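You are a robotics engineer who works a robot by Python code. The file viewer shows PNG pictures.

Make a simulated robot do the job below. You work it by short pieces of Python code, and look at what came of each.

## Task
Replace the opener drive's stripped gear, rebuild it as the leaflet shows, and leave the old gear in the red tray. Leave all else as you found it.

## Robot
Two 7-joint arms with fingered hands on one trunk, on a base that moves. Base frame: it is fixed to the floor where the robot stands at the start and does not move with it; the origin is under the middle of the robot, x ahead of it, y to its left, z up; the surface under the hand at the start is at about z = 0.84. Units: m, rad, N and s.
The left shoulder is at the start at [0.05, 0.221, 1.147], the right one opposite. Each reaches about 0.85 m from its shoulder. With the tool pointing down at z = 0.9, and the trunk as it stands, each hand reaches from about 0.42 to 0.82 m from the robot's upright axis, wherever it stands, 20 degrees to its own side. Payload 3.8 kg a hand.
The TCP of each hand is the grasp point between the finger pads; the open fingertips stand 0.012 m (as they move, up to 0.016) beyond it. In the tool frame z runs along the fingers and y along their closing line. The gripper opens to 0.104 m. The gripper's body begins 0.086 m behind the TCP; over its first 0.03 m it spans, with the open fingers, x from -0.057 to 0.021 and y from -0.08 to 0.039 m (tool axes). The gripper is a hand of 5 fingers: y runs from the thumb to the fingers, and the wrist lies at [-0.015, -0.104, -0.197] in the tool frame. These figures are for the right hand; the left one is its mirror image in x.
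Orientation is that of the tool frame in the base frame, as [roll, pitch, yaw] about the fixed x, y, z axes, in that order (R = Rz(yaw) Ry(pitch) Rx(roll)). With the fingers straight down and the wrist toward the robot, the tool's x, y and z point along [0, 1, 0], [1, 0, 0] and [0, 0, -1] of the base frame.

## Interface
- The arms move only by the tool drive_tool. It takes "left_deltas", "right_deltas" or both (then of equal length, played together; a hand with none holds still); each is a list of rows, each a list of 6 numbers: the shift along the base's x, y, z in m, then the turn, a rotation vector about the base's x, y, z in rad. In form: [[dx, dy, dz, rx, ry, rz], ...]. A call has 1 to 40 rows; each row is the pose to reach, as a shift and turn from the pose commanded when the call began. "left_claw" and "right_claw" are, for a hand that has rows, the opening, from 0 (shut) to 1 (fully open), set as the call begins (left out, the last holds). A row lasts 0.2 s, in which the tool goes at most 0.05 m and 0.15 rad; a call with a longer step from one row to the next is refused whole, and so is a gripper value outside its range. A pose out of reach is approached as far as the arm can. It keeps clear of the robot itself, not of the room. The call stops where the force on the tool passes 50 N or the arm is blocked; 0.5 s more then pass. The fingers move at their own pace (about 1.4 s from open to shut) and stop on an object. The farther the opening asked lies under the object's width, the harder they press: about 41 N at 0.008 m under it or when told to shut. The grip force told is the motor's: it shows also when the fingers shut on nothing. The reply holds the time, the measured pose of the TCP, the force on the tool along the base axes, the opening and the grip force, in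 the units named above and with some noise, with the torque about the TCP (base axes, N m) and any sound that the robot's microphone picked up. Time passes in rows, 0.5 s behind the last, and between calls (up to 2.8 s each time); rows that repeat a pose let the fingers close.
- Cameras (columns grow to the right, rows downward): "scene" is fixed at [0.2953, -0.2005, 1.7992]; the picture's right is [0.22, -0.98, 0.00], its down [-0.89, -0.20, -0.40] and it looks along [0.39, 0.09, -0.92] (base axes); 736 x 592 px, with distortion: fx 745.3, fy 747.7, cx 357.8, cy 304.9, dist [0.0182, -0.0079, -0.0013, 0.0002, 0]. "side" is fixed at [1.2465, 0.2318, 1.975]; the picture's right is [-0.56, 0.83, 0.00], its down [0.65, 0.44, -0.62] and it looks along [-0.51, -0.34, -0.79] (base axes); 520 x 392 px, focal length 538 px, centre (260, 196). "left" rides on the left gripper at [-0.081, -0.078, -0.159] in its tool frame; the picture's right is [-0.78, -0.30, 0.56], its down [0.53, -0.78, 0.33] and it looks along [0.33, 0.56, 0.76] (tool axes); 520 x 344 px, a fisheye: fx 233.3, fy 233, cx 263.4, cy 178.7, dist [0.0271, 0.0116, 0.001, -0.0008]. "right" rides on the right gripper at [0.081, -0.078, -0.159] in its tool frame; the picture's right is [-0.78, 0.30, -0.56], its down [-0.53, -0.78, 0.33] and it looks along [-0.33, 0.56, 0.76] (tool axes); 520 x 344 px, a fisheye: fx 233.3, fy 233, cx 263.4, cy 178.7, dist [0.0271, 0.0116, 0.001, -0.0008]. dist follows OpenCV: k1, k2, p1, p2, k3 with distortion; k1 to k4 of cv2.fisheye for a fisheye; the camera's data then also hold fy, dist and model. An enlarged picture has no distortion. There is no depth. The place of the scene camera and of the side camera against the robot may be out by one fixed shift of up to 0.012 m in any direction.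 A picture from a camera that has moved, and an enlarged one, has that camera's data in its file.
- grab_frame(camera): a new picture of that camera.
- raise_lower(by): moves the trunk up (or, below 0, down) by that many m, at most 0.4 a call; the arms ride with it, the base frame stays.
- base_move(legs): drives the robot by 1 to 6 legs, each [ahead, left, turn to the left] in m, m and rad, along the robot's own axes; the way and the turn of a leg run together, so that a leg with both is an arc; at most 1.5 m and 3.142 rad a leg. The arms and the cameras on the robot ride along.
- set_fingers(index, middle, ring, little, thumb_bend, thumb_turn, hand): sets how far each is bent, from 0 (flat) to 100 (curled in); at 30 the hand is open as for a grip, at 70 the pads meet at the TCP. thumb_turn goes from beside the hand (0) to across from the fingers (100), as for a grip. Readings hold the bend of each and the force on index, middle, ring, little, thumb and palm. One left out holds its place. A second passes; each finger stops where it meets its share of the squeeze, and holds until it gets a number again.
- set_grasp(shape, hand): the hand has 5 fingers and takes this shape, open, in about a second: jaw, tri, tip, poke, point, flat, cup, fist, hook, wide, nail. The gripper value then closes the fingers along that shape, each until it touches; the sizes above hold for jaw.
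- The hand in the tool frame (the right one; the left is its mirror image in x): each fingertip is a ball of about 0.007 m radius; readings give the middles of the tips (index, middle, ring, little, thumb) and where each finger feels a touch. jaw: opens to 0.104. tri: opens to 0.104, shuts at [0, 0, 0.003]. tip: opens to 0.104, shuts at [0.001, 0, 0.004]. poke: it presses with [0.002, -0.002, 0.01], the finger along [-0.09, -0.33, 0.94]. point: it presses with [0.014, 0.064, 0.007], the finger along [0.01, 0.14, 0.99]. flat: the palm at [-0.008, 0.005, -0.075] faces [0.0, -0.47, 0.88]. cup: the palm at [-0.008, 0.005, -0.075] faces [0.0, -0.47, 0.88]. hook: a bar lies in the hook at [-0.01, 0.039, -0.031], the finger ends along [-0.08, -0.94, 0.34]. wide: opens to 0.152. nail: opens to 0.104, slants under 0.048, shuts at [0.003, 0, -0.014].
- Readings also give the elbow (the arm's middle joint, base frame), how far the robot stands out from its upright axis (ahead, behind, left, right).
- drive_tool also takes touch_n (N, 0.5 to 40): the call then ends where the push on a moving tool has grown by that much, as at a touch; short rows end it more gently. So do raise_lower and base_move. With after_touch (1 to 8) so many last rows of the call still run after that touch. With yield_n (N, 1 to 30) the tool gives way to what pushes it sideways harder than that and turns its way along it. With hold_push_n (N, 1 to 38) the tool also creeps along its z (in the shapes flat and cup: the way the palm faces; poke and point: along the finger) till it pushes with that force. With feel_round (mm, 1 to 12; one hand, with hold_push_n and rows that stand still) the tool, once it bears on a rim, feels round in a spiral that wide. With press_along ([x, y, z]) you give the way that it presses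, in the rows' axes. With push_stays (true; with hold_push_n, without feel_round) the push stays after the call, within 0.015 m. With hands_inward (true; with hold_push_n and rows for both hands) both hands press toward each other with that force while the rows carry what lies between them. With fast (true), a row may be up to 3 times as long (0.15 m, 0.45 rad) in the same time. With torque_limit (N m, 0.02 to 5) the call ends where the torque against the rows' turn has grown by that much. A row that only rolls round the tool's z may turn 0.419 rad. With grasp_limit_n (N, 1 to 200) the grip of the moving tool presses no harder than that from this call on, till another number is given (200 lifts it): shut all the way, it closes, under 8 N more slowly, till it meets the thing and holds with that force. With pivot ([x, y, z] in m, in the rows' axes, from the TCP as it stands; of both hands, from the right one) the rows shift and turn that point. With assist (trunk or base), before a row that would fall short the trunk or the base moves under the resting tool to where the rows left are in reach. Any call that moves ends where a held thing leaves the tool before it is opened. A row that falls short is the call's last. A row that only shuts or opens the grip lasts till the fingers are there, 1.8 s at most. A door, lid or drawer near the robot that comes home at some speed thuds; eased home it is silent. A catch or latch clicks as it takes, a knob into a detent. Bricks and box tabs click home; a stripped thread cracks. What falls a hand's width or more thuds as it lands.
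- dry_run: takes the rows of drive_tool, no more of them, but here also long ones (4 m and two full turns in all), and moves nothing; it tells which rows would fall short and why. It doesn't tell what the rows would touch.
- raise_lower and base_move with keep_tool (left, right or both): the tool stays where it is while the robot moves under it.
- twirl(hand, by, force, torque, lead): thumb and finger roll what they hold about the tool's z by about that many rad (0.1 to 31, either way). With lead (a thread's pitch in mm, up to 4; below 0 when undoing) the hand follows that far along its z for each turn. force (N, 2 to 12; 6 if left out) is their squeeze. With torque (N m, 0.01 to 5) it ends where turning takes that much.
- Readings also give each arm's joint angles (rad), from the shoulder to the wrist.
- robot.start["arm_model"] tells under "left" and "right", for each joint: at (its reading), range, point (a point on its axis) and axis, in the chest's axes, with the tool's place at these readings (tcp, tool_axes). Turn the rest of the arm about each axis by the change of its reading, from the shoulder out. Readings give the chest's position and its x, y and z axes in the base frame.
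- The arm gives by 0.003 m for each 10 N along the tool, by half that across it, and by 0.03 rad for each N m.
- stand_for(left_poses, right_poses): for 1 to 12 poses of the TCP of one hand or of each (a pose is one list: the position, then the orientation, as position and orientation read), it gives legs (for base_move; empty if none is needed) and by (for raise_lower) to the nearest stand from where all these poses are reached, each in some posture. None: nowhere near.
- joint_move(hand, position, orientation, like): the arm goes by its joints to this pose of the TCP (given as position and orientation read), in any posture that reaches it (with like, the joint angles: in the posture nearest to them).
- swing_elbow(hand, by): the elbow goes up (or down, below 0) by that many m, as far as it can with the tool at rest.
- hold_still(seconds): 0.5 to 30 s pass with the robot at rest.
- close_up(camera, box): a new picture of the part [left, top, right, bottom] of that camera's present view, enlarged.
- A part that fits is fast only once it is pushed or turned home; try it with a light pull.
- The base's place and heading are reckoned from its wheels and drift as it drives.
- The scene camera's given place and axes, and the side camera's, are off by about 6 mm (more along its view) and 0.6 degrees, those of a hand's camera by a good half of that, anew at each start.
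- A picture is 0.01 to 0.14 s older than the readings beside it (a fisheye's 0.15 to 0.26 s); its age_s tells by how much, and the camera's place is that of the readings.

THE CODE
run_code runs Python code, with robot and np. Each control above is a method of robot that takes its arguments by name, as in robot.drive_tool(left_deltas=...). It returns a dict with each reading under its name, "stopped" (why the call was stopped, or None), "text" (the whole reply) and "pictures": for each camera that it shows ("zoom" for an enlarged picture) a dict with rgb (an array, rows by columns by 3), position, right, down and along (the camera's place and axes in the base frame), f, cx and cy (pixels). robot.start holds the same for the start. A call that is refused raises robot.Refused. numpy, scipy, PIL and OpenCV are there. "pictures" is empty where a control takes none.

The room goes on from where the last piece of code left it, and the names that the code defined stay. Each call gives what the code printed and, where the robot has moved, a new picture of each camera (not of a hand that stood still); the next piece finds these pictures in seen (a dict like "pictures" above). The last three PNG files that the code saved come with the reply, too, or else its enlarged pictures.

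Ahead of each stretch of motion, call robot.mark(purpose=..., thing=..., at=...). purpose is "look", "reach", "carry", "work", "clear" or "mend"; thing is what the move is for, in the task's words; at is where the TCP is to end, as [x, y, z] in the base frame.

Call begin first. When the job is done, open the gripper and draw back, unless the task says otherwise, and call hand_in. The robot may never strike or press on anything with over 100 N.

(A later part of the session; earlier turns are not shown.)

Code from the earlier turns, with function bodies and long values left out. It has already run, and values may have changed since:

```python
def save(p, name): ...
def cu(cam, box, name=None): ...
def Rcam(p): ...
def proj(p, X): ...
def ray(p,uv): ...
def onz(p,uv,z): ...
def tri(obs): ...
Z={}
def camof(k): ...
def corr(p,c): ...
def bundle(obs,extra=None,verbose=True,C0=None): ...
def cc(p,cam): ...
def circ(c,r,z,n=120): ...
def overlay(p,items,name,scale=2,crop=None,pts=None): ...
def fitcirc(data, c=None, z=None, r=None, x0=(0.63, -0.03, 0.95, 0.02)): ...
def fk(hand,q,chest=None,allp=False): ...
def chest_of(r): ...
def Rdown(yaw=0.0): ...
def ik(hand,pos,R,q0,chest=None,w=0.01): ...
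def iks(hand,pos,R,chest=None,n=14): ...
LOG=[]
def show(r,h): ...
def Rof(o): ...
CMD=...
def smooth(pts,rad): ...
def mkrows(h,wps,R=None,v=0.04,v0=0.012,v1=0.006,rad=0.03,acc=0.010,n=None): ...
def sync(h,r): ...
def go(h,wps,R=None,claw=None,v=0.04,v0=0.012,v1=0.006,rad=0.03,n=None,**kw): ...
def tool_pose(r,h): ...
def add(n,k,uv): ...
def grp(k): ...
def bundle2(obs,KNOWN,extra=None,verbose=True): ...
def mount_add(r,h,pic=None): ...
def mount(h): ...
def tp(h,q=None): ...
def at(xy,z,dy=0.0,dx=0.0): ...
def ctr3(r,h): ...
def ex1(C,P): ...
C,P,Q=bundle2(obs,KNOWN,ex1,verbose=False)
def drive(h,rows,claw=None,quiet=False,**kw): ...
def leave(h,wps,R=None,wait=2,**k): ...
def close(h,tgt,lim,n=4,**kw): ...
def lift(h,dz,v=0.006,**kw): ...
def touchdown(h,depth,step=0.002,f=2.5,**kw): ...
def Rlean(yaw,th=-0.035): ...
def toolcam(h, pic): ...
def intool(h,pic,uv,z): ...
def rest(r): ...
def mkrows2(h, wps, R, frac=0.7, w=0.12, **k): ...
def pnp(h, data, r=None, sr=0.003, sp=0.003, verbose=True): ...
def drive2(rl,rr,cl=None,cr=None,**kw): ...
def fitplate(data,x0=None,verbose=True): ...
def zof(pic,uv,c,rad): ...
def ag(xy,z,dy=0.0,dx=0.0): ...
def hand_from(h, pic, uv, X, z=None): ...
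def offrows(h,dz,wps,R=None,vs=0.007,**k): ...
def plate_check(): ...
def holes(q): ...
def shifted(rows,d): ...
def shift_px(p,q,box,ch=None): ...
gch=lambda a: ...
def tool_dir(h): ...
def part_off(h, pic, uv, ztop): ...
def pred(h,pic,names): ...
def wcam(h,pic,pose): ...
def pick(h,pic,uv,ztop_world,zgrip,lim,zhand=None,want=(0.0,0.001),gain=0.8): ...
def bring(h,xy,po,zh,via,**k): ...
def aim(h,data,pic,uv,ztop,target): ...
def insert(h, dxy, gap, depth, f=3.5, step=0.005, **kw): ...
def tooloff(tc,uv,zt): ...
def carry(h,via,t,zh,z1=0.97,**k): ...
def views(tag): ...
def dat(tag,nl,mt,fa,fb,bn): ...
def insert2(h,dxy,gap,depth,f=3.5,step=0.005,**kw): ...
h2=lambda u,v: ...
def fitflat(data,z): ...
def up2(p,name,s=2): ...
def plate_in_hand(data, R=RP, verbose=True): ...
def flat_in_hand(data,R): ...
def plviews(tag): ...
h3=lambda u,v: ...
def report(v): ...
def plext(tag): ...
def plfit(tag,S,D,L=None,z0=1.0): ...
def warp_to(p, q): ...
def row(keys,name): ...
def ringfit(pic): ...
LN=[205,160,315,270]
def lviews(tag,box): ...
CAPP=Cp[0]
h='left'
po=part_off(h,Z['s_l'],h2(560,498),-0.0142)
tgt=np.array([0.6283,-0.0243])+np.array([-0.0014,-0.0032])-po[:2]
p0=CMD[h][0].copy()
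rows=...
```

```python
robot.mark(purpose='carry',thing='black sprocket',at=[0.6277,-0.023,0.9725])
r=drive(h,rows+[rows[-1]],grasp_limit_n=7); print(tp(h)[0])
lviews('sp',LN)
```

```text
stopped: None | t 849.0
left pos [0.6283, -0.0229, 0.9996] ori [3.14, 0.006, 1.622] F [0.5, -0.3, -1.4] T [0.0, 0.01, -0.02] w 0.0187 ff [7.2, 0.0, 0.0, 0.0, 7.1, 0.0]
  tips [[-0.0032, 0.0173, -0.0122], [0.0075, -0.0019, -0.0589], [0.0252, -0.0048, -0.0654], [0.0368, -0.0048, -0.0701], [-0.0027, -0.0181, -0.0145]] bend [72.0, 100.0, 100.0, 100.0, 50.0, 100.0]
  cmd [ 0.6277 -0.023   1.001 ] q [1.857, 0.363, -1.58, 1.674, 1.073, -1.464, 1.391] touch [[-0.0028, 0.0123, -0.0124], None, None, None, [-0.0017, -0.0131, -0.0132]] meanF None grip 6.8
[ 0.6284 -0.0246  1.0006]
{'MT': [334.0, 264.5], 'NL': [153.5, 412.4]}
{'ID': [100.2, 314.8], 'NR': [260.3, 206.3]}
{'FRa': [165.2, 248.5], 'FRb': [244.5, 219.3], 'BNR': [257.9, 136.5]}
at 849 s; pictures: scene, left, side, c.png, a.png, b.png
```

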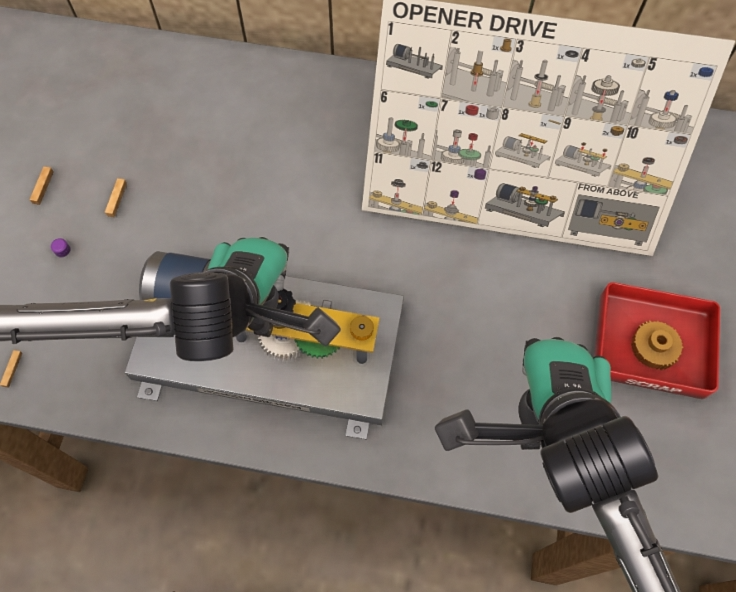

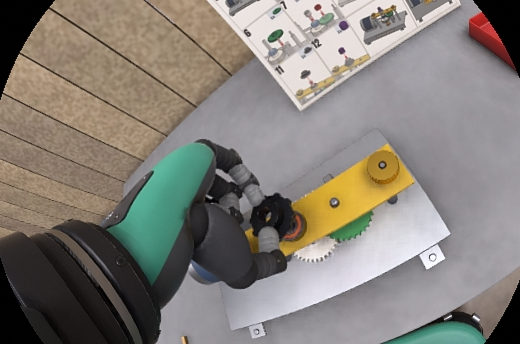

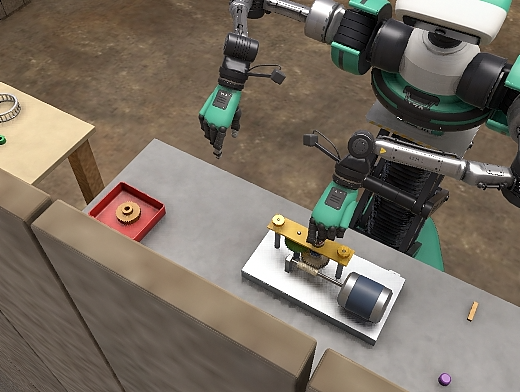

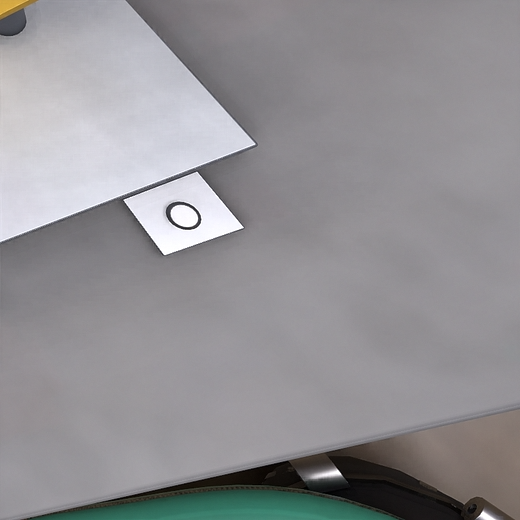

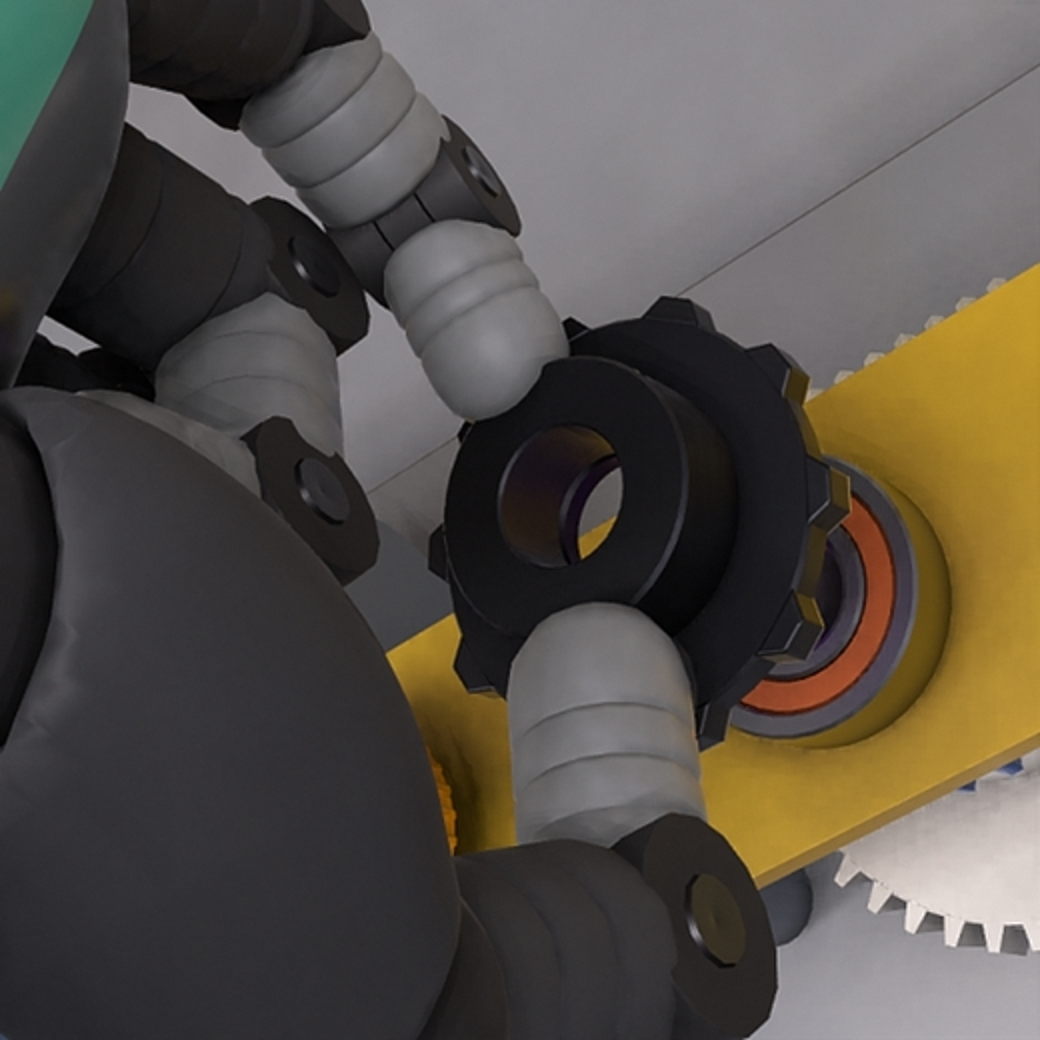

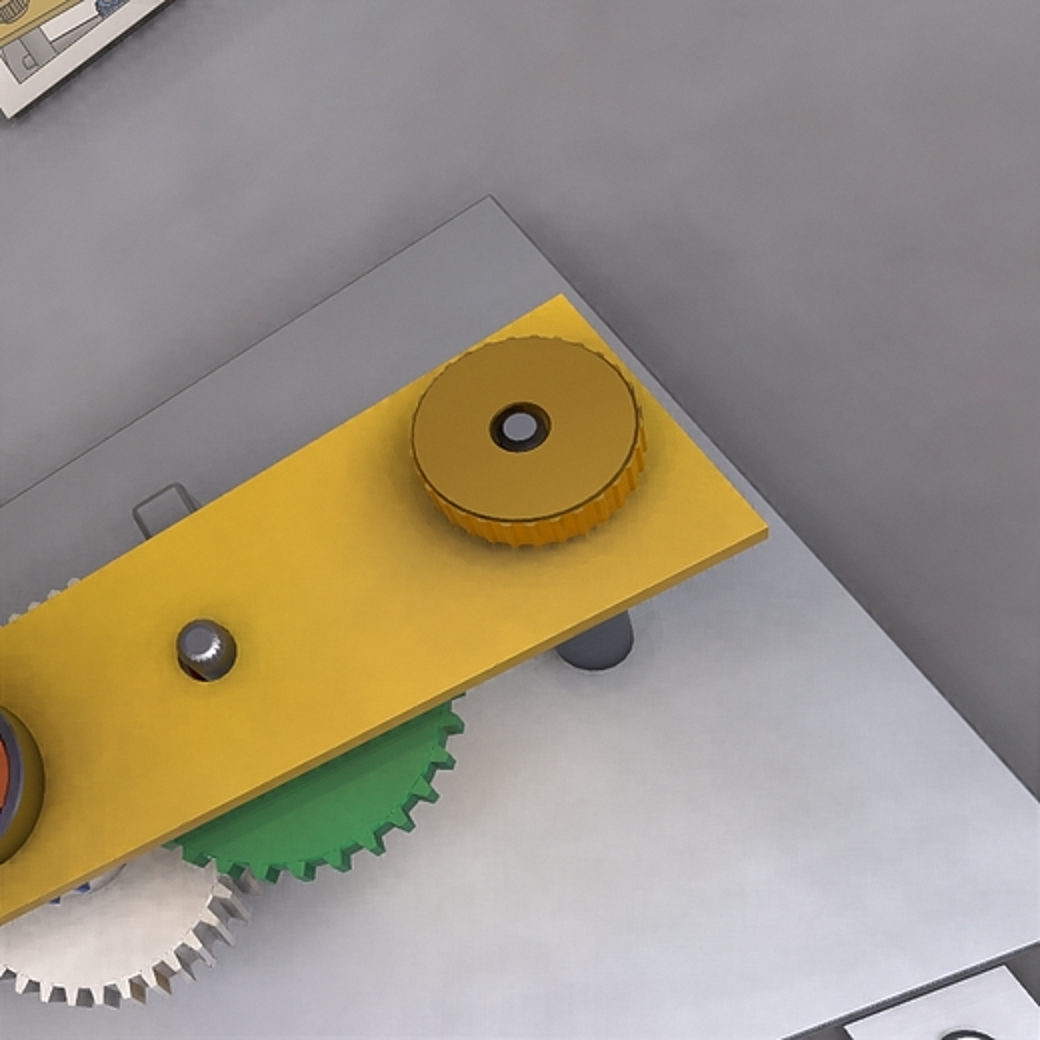

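```python
data=[(Z['spb'],P['ID'],h2(200,637)),(Z['spb'],P['NR'],h2(518,427)),(Z['spb'],P['BFR'],h2(490,195)),
      (Z['spc'],P['FRa'],(163.5,255)),(Z['spc'],P['FRb'],(243.5,228)),(Z['spc'],P['BNR'],(257,145))]
d,pp=aim(h,data,Z['spa'],h2(560,495),-0.0142,P['MT'])
q=cu('scene',[250,275,310,323],'a.png')
q2=cu('side',[295,215,345,255],'b.png')
q3=cu('right',[40,15,130,105]); up2(q3,'c.png')
```

```text
pnp pos [ 0.6285 -0.024   1.0012] d [ 0.0008 -0.001   0.0002 -0.0027 -0.0046  0.0041] res [-0.8  1.7  0.7 -0.4  0.4 -0.3  0.2  0.6 -0.2 -1.1 -0.1 -0.9]
part [ 0.6279 -0.0286  1.0154] correction [-0.0003  0.0007]
at 849 s; pictures: a.png, b.png, c.png
```

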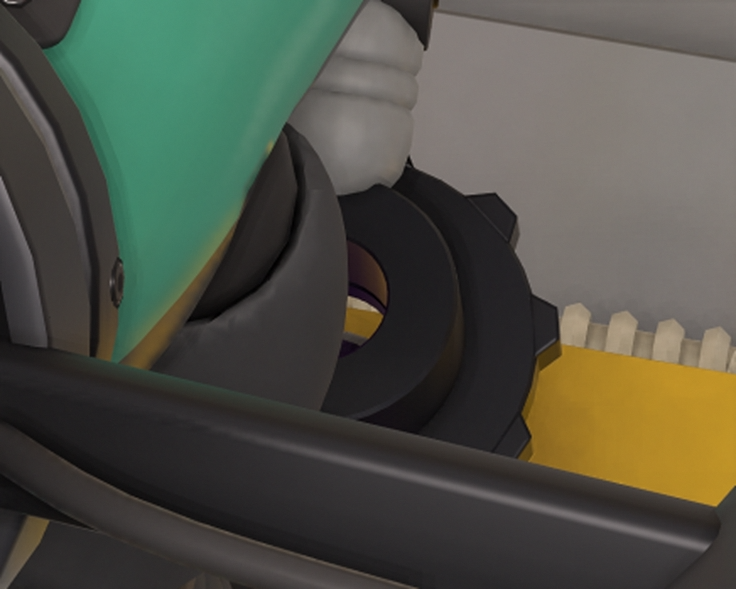

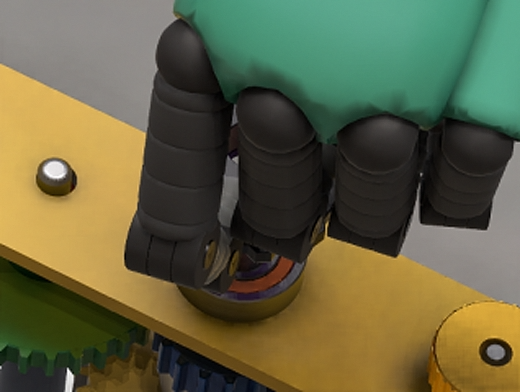

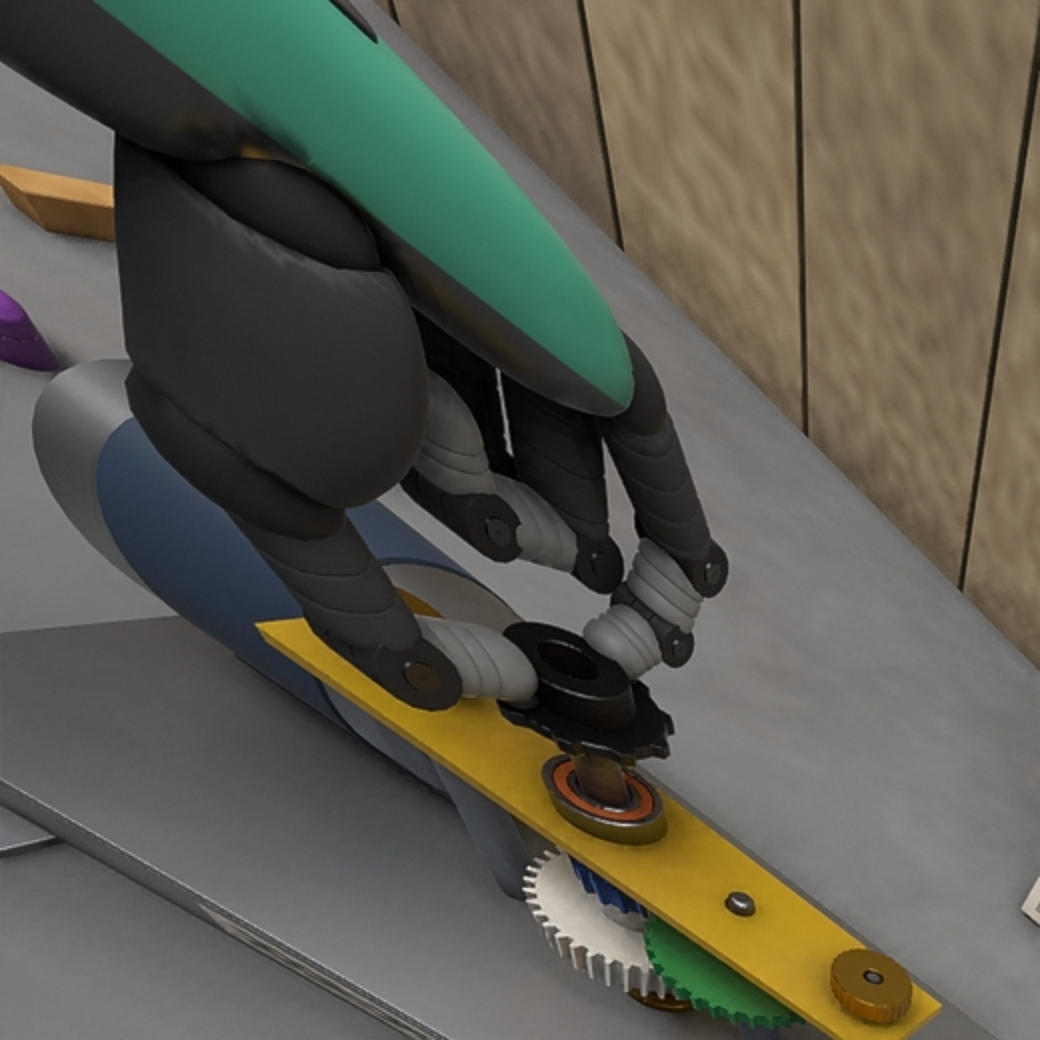

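```python
r=insert2(h,0.85*d,0.005,0.032,f=3.0,grasp_limit_n=7); print(tp(h)[0])
Z['s_i']=cu('left',LN); up2(Z['s_i'],'a.png')
q3=cu('right',[65,55,115,105]); up2(q3,'c.png')
```

```text
stopped: stopped in row 14 (left hand): the force on the tool changed by as much as was asked; the commanded pose now lies on the row's line, as far along as the tool got | t 852.3
left pos [0.6274, -0.0231, 0.9731] ori [3.14, 0.006, 1.62] F [-0.6, -0.3, 0.6] T [0.0, -0.01, 0.01] w 0.0193 ff [7.0, 0.1, 0.0, 0.0, 7.8, 0.0]
  tips [[-0.0032, 0.0173, -0.0122], [0.0075, -0.0019, -0.0589], [0.0252, -0.0048, -0.0654], [0.0368, -0.0048, -0.0701], [-0.0027, -0.0181, -0.0145]] bend [72.0, 100.0, 100.0, 100.0, 50.0, 100.0]
  cmd [ 0.6274 -0.0223  0.9731] q [1.806, 0.367, -1.614, 1.684, 1.021, -1.428, 1.421] touch [[-0.0036, 0.0123, -0.0122], None, None, None, [-0.0018, -0.0136, -0.0129]] meanF None grip 6.7
[ 0.6281 -0.0228  0.9736]
at 852 s; pictures: scene, left, side, a.png, c.png
```

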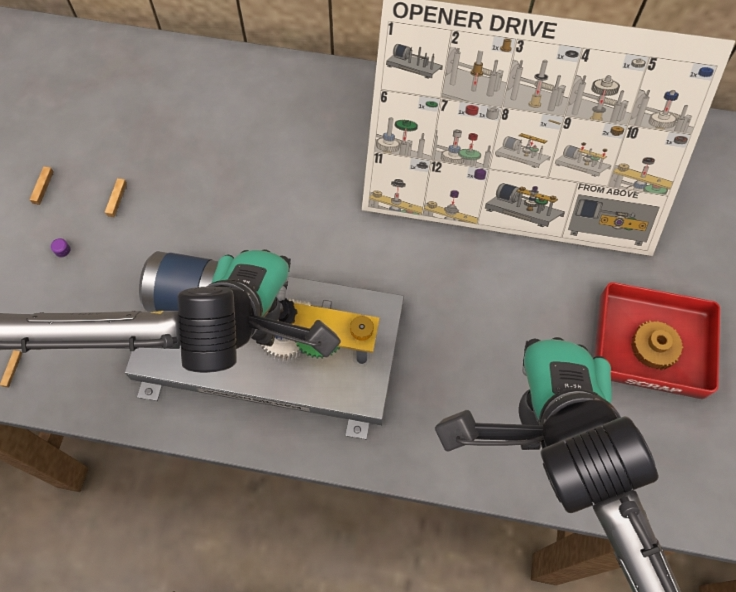

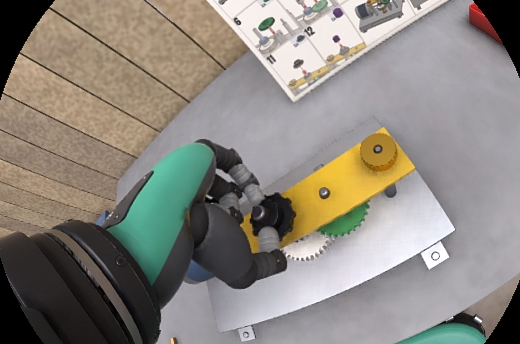

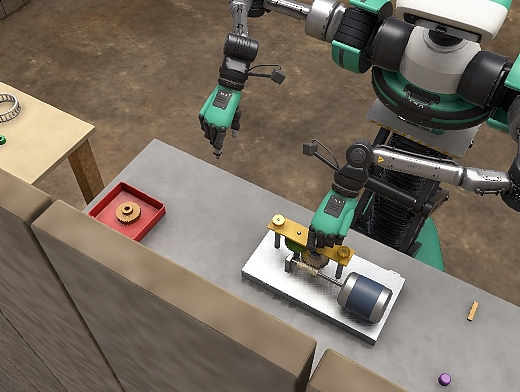

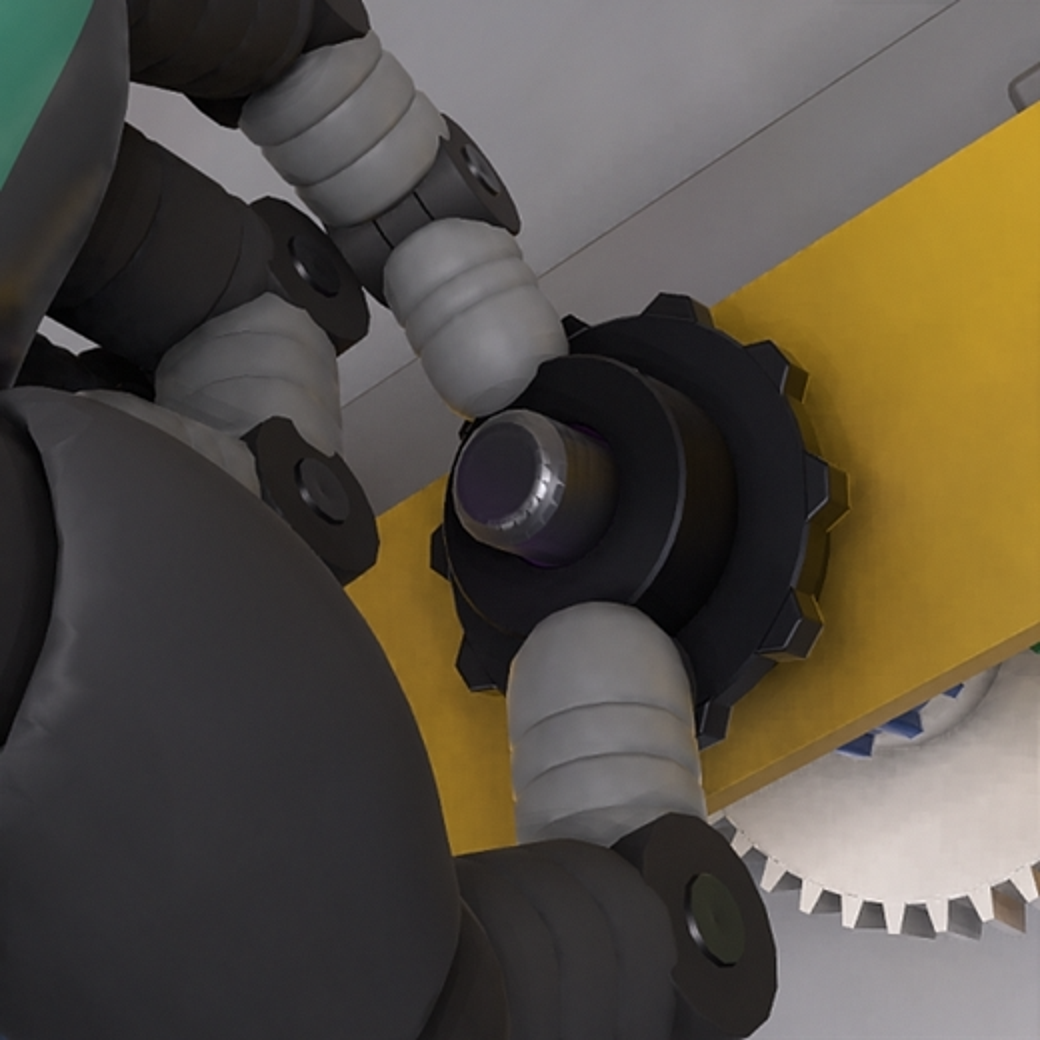

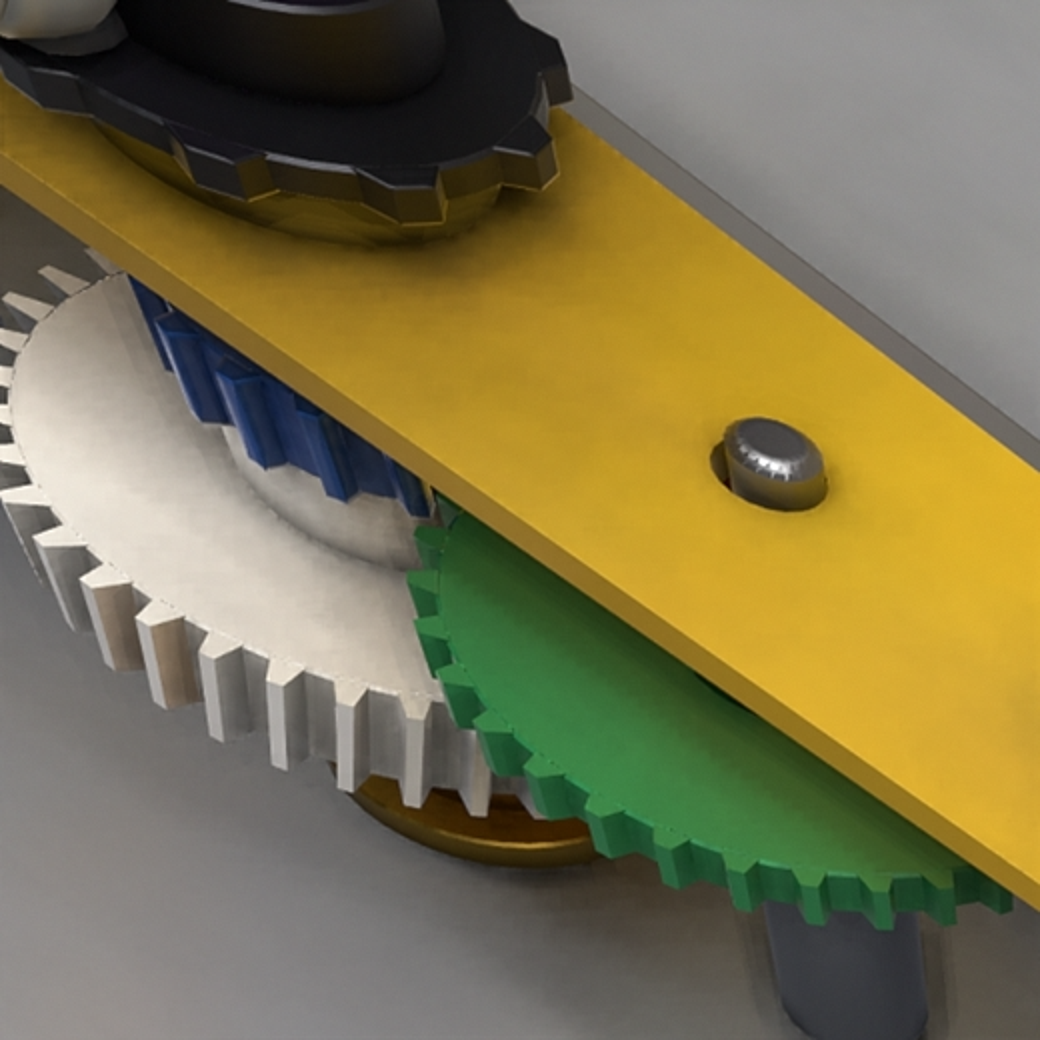

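```python
for i,r_ in enumerate(LOG[:16]):
    hh=[x for x in ('left','right') if x+'_position' in r_]
    print(i,r_['t'],r_['stopped'])
    for x in hh:
        print('   ',x,r_[x+'_position'],r_[x+'_orientation'],r_[x+'_force'],r_[x+'_width'],r_[x+'_finger forces'],r_.get(x+'_touch'))
    print('   ',rest(r_))
print(CAPP)
q=cu('scene',[35,222,85,272],'a.png'); Z['capsc']=q
q2=cu('side',[425,360,465,392],'b.png'); Z['capsd']=q2
```

```text
0 1.4 None
    left [0.5343, 0.1593, 1.0248] [3.138, 0.001, 1.568] [0.0, 0.6, 0.1] 0.1038 [0.0, 0.1, 0.0, 0.0, 0.0, 0.0] None
    right [0.5459, -0.2413, 1.0867] [3.141, 0.0, 1.568] [-0.5, 0.3, -0.5] 0.1036 [0.0, 0.1, 0.0, 0.0, 0.1, 0.0] None
    []
1 2.4 None
    left [0.5351, 0.1589, 1.0245] [3.14, 0.001, 1.57] [-1.0, 0.5, 0.4] 0.1018 [0.0, 0.1, 0.1, 0.0, 0.0, 0.1] None
    right [0.5477, -0.2408, 1.0849] [-3.139, -0.002, 1.568] [-1.0, -0.2, 1.0] 0.1036 [0.0, 0.0, 0.0, 0.1, 0.1, 0.0] None
    []
2 4.6 None
    left [0.6321, -0.0298, 1.0264] [-3.138, -0.003, 1.618] [0.5, -0.2, -0.7] 0.0389 [0.1, 0.1, 0.1, 0.1, 0.0, 0.0] None
    right [0.5475, -0.2407, 1.085] [-3.139, 0.0, 1.568] [1.0, -0.6, 0.7] 0.1036 [0.0, 0.0, 0.1, 0.0, 0.0, 0.0] None
    []
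3 5.6 None
    left [0.6271, -0.0245, 0.9977] [-3.141, -0.005, 1.618] [0.4, -0.3, 0.5] 0.039 [0.1, 0.0, 0.1, 0.0, 0.0, 0.0] None
    right [0.5475, -0.2408, 1.0851] [-3.141, -0.002, 1.568] [0.6, -0.5, -0.6] 0.1036 [0.1, 0.1, 0.0, 0.0, 0.1, 0.1] None
    []
4 6.7 None
    left [0.6277, -0.0268, 0.9965] [-3.141, -0.005, 1.618] [1.3, -0.8, 0.4] 0.0156 [0.9, 1.2, 0.0, 0.0, 0.8, 0.0] [[-0.0073, 0.01, 0.0061], [0.0054, 0.0092, 0.006], None, None, [-0.0007, -0.0135, 0.0066]]
    right [0.5476, -0.2408, 1.0849] [-3.139, -0.002, 1.568] [-0.8, -0.3, 0.5] 0.1036 [0.0, 0.0, 0.0, 0.1, 0.1, 0.0] None
    []
5 9.4 None
    left [0.6276, -0.0273, 1.0244] [-3.14, -0.005, 1.618] [-1.0, 0.4, -0.6] 0.0126 [11.2, 5.5, 0.0, 0.1, 15.6, 0.1] [[-0.0093, 0.0095, 0.0038], [0.0061, 0.0082, 0.0023], None, None, [0.0007, -0.0109, 0.0011]]
    right [0.5475, -0.2408, 1.085] [-3.139, -0.002, 1.568] [-0.1, -0.3, 1.7] 0.1036 [0.0, 0.0, 0.0, 0.0, 0.0, 0.0] None
    ['heard: pop']
6 13.1 None
    left [0.7001, 0.3336, 0.8565] [-3.139, -0.002, 1.625] [0.6, 0.0, 0.7] 0.0125 [12.7, 3.4, 0.1, 0.1, 15.2, 0.0] [[-0.0079, 0.0099, 0.0034], [0.0047, 0.0071, 0.0029], None, None, [-0.0002, -0.0115, 0.0018]]
    right [0.5475, -0.2408, 1.085] [-3.141, -0.002, 1.568] [0.6, -0.8, 0.2] 0.1036 [0.1, 0.0, 0.1, 0.0, 0.0, 0.0] None
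    []
7 14.4 stopped in row 4 (left hand): the force on the tool changed by as much as was asked; the commanded pose now lies on the row's line, as far along as the tool got
    left [0.701, 0.334, 0.851] [-3.141, -0.002, 1.625] [-0.5, -0.6, 1.4] 0.0132 [18.5, 4.3, 0.0, 0.0, 18.4, 0.0] [[-0.0043, 0.0112, 0.0046], [0.0054, 0.0061, 0.0028], None, None, [-0.0027, -0.0108, 0.0036]]
    right [0.5474, -0.2409, 1.0849] [-3.139, -0.002, 1.568] [-0.7, -0.2, -0.5] 0.1036 [0.0, 0.1, 0.1, 0.0, 0.0, 0.0] None
    ["stopped in row 4 (left hand): the force on the tool changed by as much as was asked; the commanded pose now lies on the row's line, as far along as the tool got"]
8 15.8 stopped in row 4 (left hand): the force on the tool changed by as much as was asked; the commanded pose now lies on the row's line, as far along as the tool got
    left [0.7006, 0.3342, 0.8511] [3.136, 0.0, 1.624] [0.7, 0.1, 1.0] 0.0113 [20.0, 7.2, 0.0, 0.0, 22.1, 0.1] [[-0.0035, 0.0128, 0.0043], [0.0071, 0.0069, 0.0036], None, None, [0.0008, -0.011, 0.0021]]
    right [0.5473, -0.2409, 1.085] [-3.141, -0.002, 1.568] [0.7, -0.1, -0.7] 0.1036 [0.0, 0.0, 0.1, 0.0, 0.0, 0.0] None
    ["stopped in row 4 (left hand): the force on the tool changed by as much as was asked; the commanded pose now lies on the row's line, as far along as the tool got"]
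9 20.8 None
    left [0.6275, -0.0289, 0.9917] [3.138, -0.002, 1.624] [0.8, -0.4, 1.0] 0.0402 [0.0, 0.1, 0.1, 0.0, 0.0, 0.1] None
    right [0.5475, -0.2409, 1.085] [-3.141, -0.002, 1.568] [-0.3, -0.3, -0.4] 0.1036 [0.1, 0.1, 0.1, 0.0, 0.1, 0.1] None
    []
10 22.3 None
    left [0.6268, -0.028, 0.9896] [3.136, 0.0, 1.624] [-0.6, 0.9, 1.2] 0.0237 [3.7, 0.5, 0.0, 0.0, 3.5, 0.0] [[-0.0057, 0.0139, 0.0059], [0.0066, 0.0112, 0.0027], None, None, [-0.0002, -0.0112, 0.003]]
    right [0.5474, -0.241, 1.085] [-3.141, -0.002, 1.568] [1.2, 0.0, -1.0] 0.1036 [0.1, 0.0, 0.1, 0.1, 0.1, 0.0] None
    []
11 24.2 None
    left [0.6281, -0.0267, 1.0237] [3.138, 0.0, 1.624] [0.3, 0.0, -0.5] 0.019 [6.7, 3.8, 0.0, 0.0, 9.4, 0.1] [[-0.0053, 0.0122, 0.0053], [0.0062, 0.0123, 0.0024], None, None, [0.0003, -0.0119, 0.0026]]
    right [0.5476, -0.2409, 1.0849] [-3.139, -0.002, 1.568] [-0.1, 0.1, 0.5] 0.1036 [0.0, 0.0, 0.0, 0.1, 0.1, 0.1] None
    []
12 27.7 None
    left [0.6205, 0.3346, 0.8616] [-3.139, 0.001, 1.626] [-0.3, -0.3, -0.5] 0.0185 [6.2, 3.7, 0.0, 0.0, 8.8, 0.0] [[-0.0065, 0.011, 0.0039], [0.0059, 0.0122, 0.0034], None, None, [-0.0008, -0.0117, 0.0026]]
    right [0.5475, -0.2407, 1.085] [-3.141, -0.002, 1.568] [0.1, 0.5, 0.3] 0.1036 [0.0, 0.1, 0.1, 0.1, 0.0, 0.0] None
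    []
13 29.2 stopped in row 5 (left hand): the force on the tool changed by as much as was asked; the commanded pose now lies on the row's line, as far along as the tool got
    left [0.6198, 0.3345, 0.856] [-3.141, 0.001, 1.626] [0.0, 0.3, 2.0] 0.0178 [7.2, 3.9, 0.1, 0.1, 8.7, 0.1] [[-0.0071, 0.0118, 0.0059], [0.0057, 0.0113, 0.004], None, None, [-0.0005, -0.0122, 0.0034]]
    right [0.5473, -0.2408, 1.085] [-3.141, -0.002, 1.568] [0.4, 0.7, 0.4] 0.1036 [0.1, 0.1, 0.0, 0.0, 0.1, 0.0] None
    ["stopped in row 5 (left hand): the force on the tool changed by as much as was asked; the commanded pose now lies on the row's line, as far along as the tool got"]
14 34.2 None
    left [0.6258, -0.0281, 0.9792] [3.11, 0.001, 1.622] [0.3, 0.2, -0.2] 0.0394 [0.1, 0.0, 0.0, 0.2, 0.0, 0.0] None
    right [0.5475, -0.2409, 1.085] [-3.139, -0.002, 1.568] [-0.6, 0.2, 0.0] 0.1036 [0.1, 0.0, 0.0, 0.1, 0.1, 0.1] None
    []
15 35.7 None
    left [0.6264, -0.0275, 0.9775] [3.109, 0.002, 1.622] [-0.2, -0.1, 3.5] 0.0234 [6.7, 4.2, 0.0, 0.0, 10.0, 0.0] [[-0.008, 0.0153, 0.0071], [0.0071, 0.0144, 0.0026], None, None, [0.0, -0.0153, 0.0056]]
    right [0.5461, -0.2412, 1.0862] [-3.141, -0.002, 1.568] [0.7, 0.3, 0.3] 0.1036 [0.1, 0.0, 0.0, 0.0, 0.1, 0.0] None
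    []
[0.7052 0.3321 0.8562]
at 852 s; pictures: a.png, b.png
```

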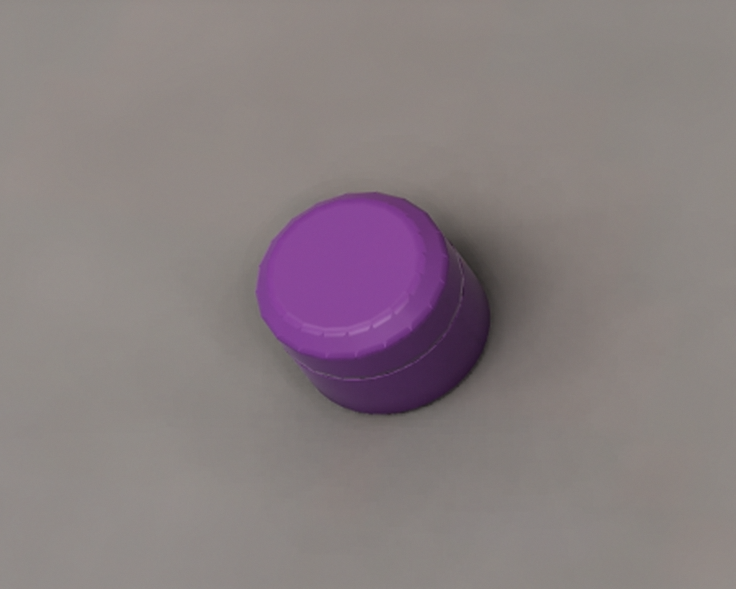

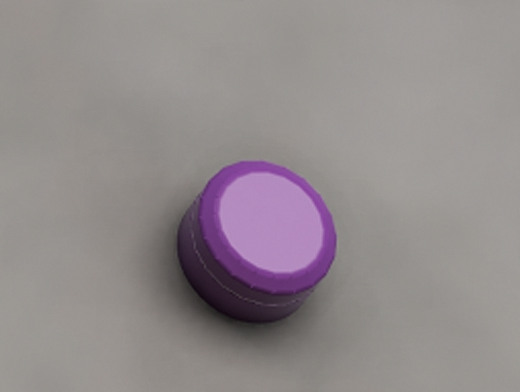

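```python
print('idx',part_off(h,Z['s_l'],h2(492,352),-0.0122),'thumb',part_off(h,Z['s_l'],h2(603,685),-0.0146))
tg=CAPP[:2]-np.array([-0.001,-0.003])
robot.mark(purpose='clear',thing='black sprocket',at=[0.6274,-0.0223,1.003])
p0=CMD[h][0].copy()
rows=[[0,0,0.0003,0,0,0],[0,0,0.0006,0,0,0],[0,0,0.002,0,0,0]]+[[0,0,z,0,0,0] for z in (0.006,0.013,0.022,0.031)]
r=drive(h,rows,claw=0.035,grasp_limit_n=7)
q3=cu('right',[45,35,95,85]); up2(q3,'c.png')
```

```text
idx [ 0.017  -0.0009  0.0122] thumb [-0.0181 -0.0036  0.0146]
stopped: None | t 855.0
left pos [0.6278, -0.0225, 1.0041] ori [3.14, 0.006, 1.62] F [-0.5, 0.5, 0.2] T [0.02, 0.02, 0.03] w 0.035 ff [0.0, 0.0, 0.0, 0.0, 0.0, 0.0]
  tips [[-0.0017, 0.0245, -0.014], [0.008, -0.0037, -0.0482], [0.0247, -0.0071, -0.056], [0.0356, -0.0079, -0.0621], [-0.0018, -0.026, -0.0155]] bend [68.0, 93.0, 95.0, 96.0, 48.0, 100.0]
  cmd [ 0.6274 -0.0223  1.0041] q [1.841, 0.365, -1.569, 1.674, 1.065, -1.47, 1.384] touch None meanF None grip 0.0
at 855 s; pictures: scene, left, side, c.png
```

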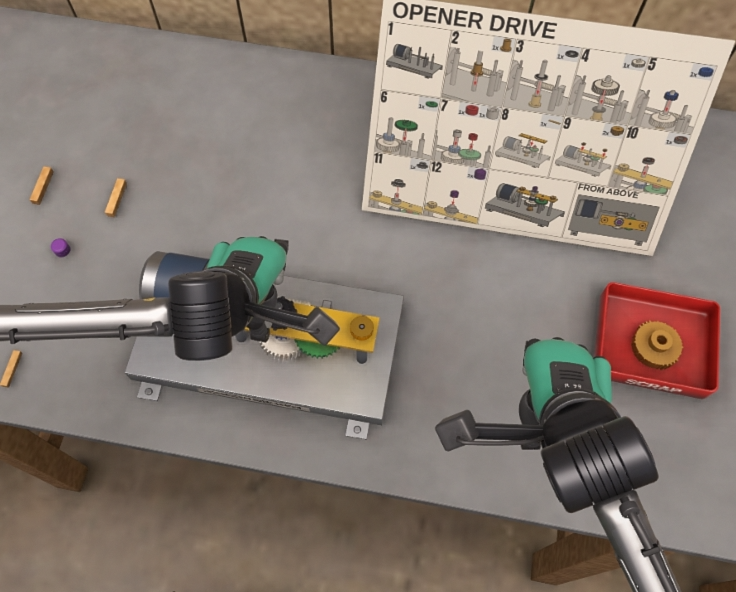

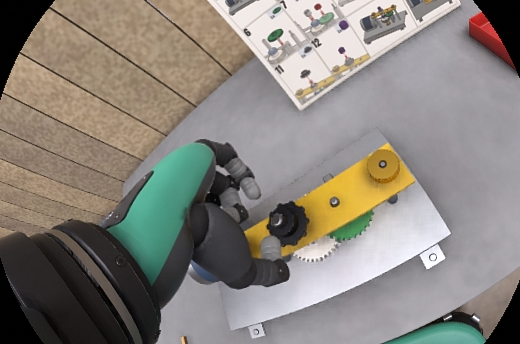

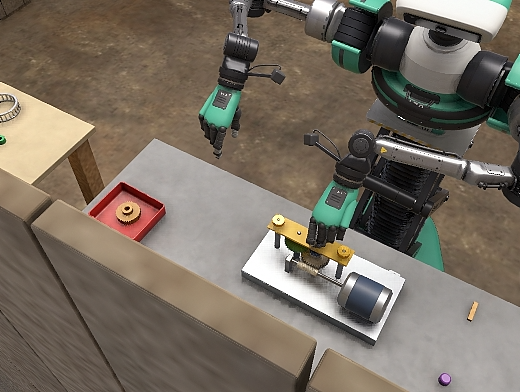

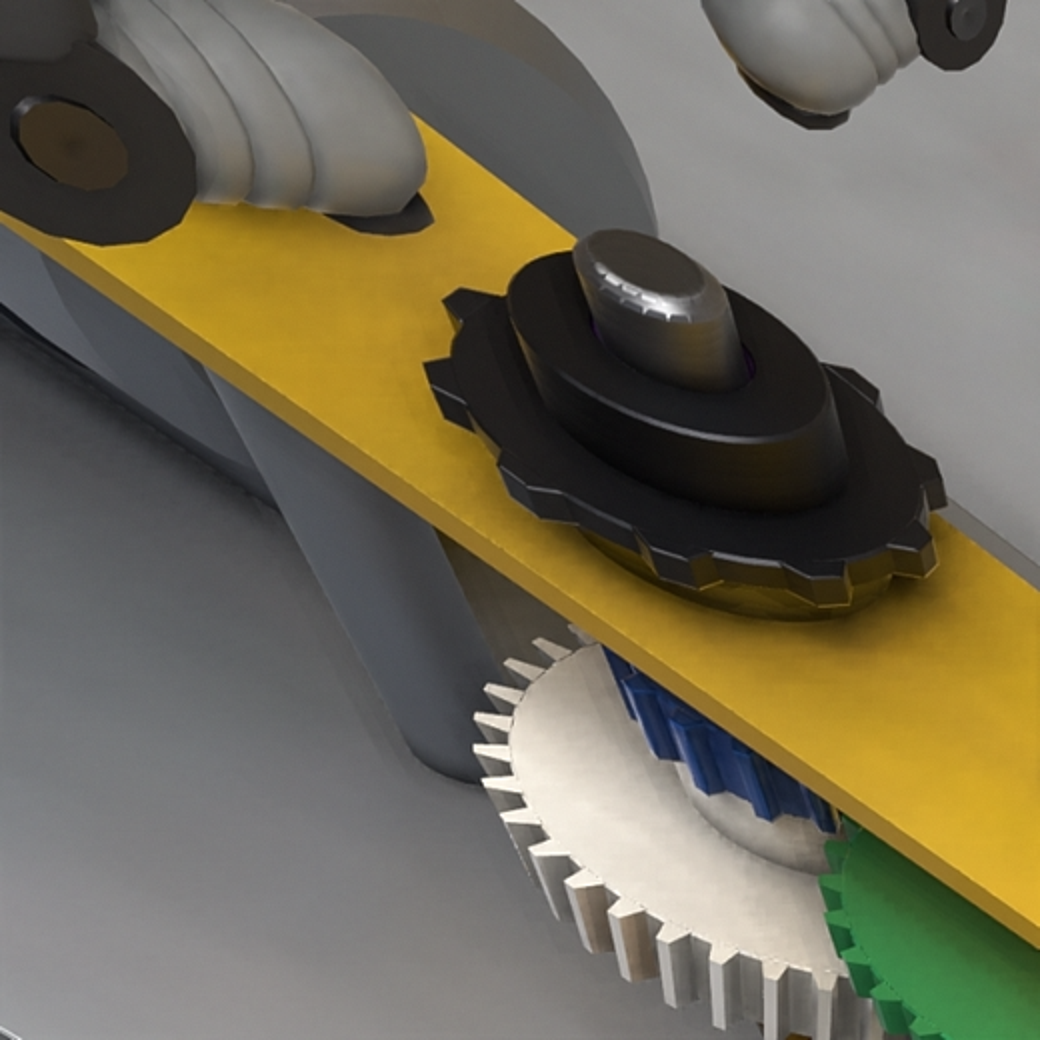

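```python
tg=CAPP[:2]-np.array([-0.0006,-0.0016])
robot.mark(purpose='reach',thing='purple cap',at=[float(tg[0]),float(tg[1]),0.837])
p0=CMD[h][0].copy()
rows=mkrows(h,[np.array([0.635,0.02,1.016]),np.array([0.68,0.23,0.995]),at(tg,0.93),at(tg,0.860)],v=0.042,v0=0.008,v1=0.003,acc=0.009,rad=[0.03,0.06,0.04])
print(np.round(np.array(rows)[:,:3]+p0,4))
r=drive(h,rows+[rows[-1]],grasp_limit_n=7); print(tp(h)[0])
Z['c_h']=cu('left',LN); up2(Z['c_h'],'a.png')
```

```text
[[ 0.6294 -0.0114  1.0072]
 [ 0.6328  0.0074  1.0116]
 [ 0.6381  0.0343  1.0138]
 [ 0.6455  0.0691  1.0111]
 [ 0.6538  0.1076  1.0072]
 [ 0.6621  0.1462  1.0034]
 [ 0.6703  0.1848  0.9991]
 [ 0.6787  0.2225  0.9904]
 [ 0.6871  0.2583  0.9758]
 [ 0.6954  0.2918  0.9563]
 [ 0.7026  0.3206  0.9326]
 [ 0.7055  0.3325  0.9045]
 [ 0.7058  0.3337  0.8817]
 [ 0.7058  0.3337  0.8668]
 [ 0.7058  0.3337  0.86  ]]
stopped: None | t 858.6
left pos [0.7061, 0.3332, 0.8579] ori [-3.142, 0.006, 1.62] F [-0.7, -1.2, 0.0] T [0.01, 0.03, 0.02] w 0.0351 ff [0.0, 0.0, 0.1, 0.0, 0.0, 0.1]
  tips [[-0.0017, 0.0245, -0.014], [0.008, -0.0037, -0.0482], [0.0247, -0.0071, -0.056], [0.0356, -0.0079, -0.0621], [-0.0018, -0.026, -0.0155]] bend [68.0, 93.0, 95.0, 96.0, 48.0, 100.0]
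  cmd [0.7058 0.3337 0.86  ] q [1.569, 1.044, -1.649, 1.489, 1.115, -0.824, 0.698] touch None meanF None grip 0.1
[0.7063 0.3324 0.8584]
at 859 s; pictures: scene, left, side, a.png
```

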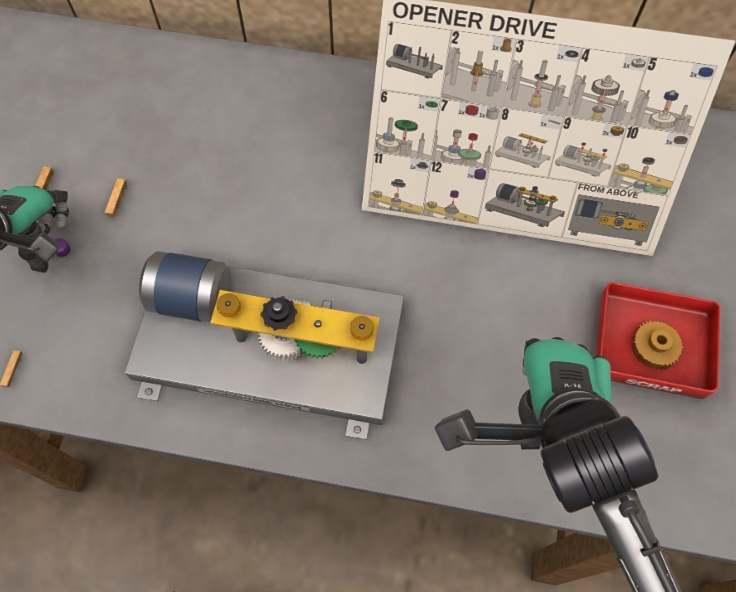

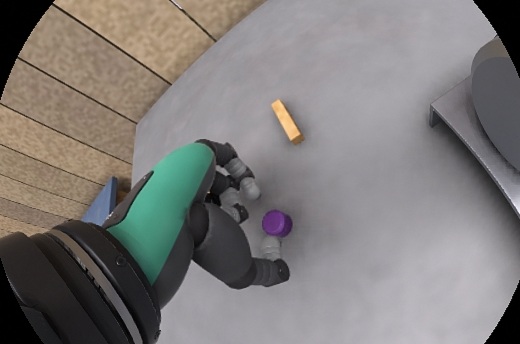

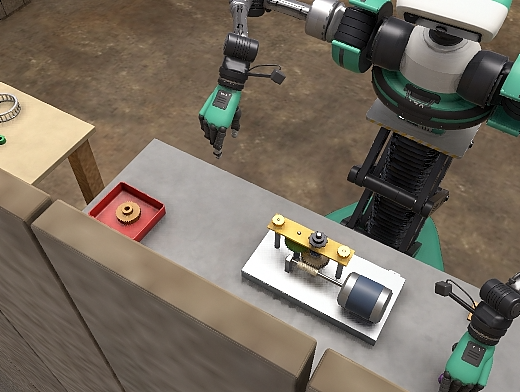

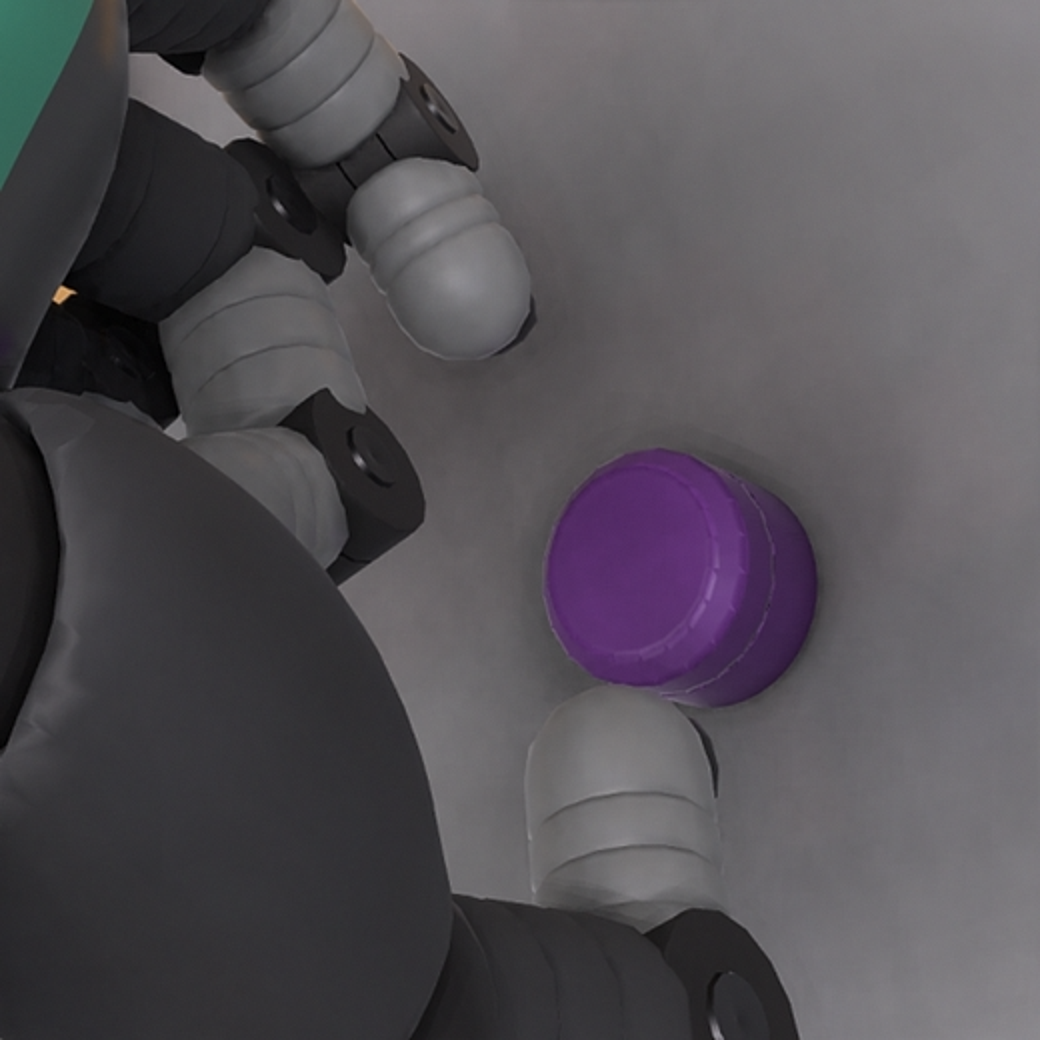

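```python
po=part_off(h,Z['c_h'],h2(631,559),0.8582-0.8562); print(po)
act=np.array([0.7062,0.3328]); capc=act+po[:2]; print('cap',capc)
d=0.85*(po[:2]-np.array([-0.0006,-0.0016]))+0.5*(act-CMD[h][0][:2]); print(d)
dz=0.8375-CMD[h][0][2]
rows=[[float(d[0]),float(d[1]),float(dz*f),0,0,0] for f in (0.2,0.5,0.78,0.93,1.0,1.0)]
r=drive(h,rows,claw=0.031,grasp_limit_n=7); print(tp(h)[0])
Z['c_g']=cu('left',LN); up2(Z['c_g'],'a.png')
```

```text
[-0.002  -0.0014 -0.002 ]
cap [0.7042 0.3314]
[-0.001  -0.0002]
stopped: None | t 860.0
left pos [0.7057, 0.333, 0.8362] ori [-3.142, 0.006, 1.62] F [0.0, 0.0, 0.1] T [0.0, -0.01, 0.0] w 0.0305 ff [0.0, 0.0, 0.0, 0.0, 0.0, 0.0]
  tips [[-0.0023, 0.0222, -0.014], [0.008, -0.0037, -0.0482], [0.0247, -0.008, -0.0543], [0.0356, -0.0079, -0.0621], [-0.0021, -0.0229, -0.015]] bend [70.0, 93.0, 95.0, 96.0, 50.0, 100.0]
  cmd [0.7048 0.3334 0.8375] q [1.531, 1.031, -1.655, 1.47, 1.086, -0.784, 0.719] touch None meanF None grip 0.2
[0.7057 0.3324 0.8374]
at 860 s; pictures: scene, left, side, a.png
```

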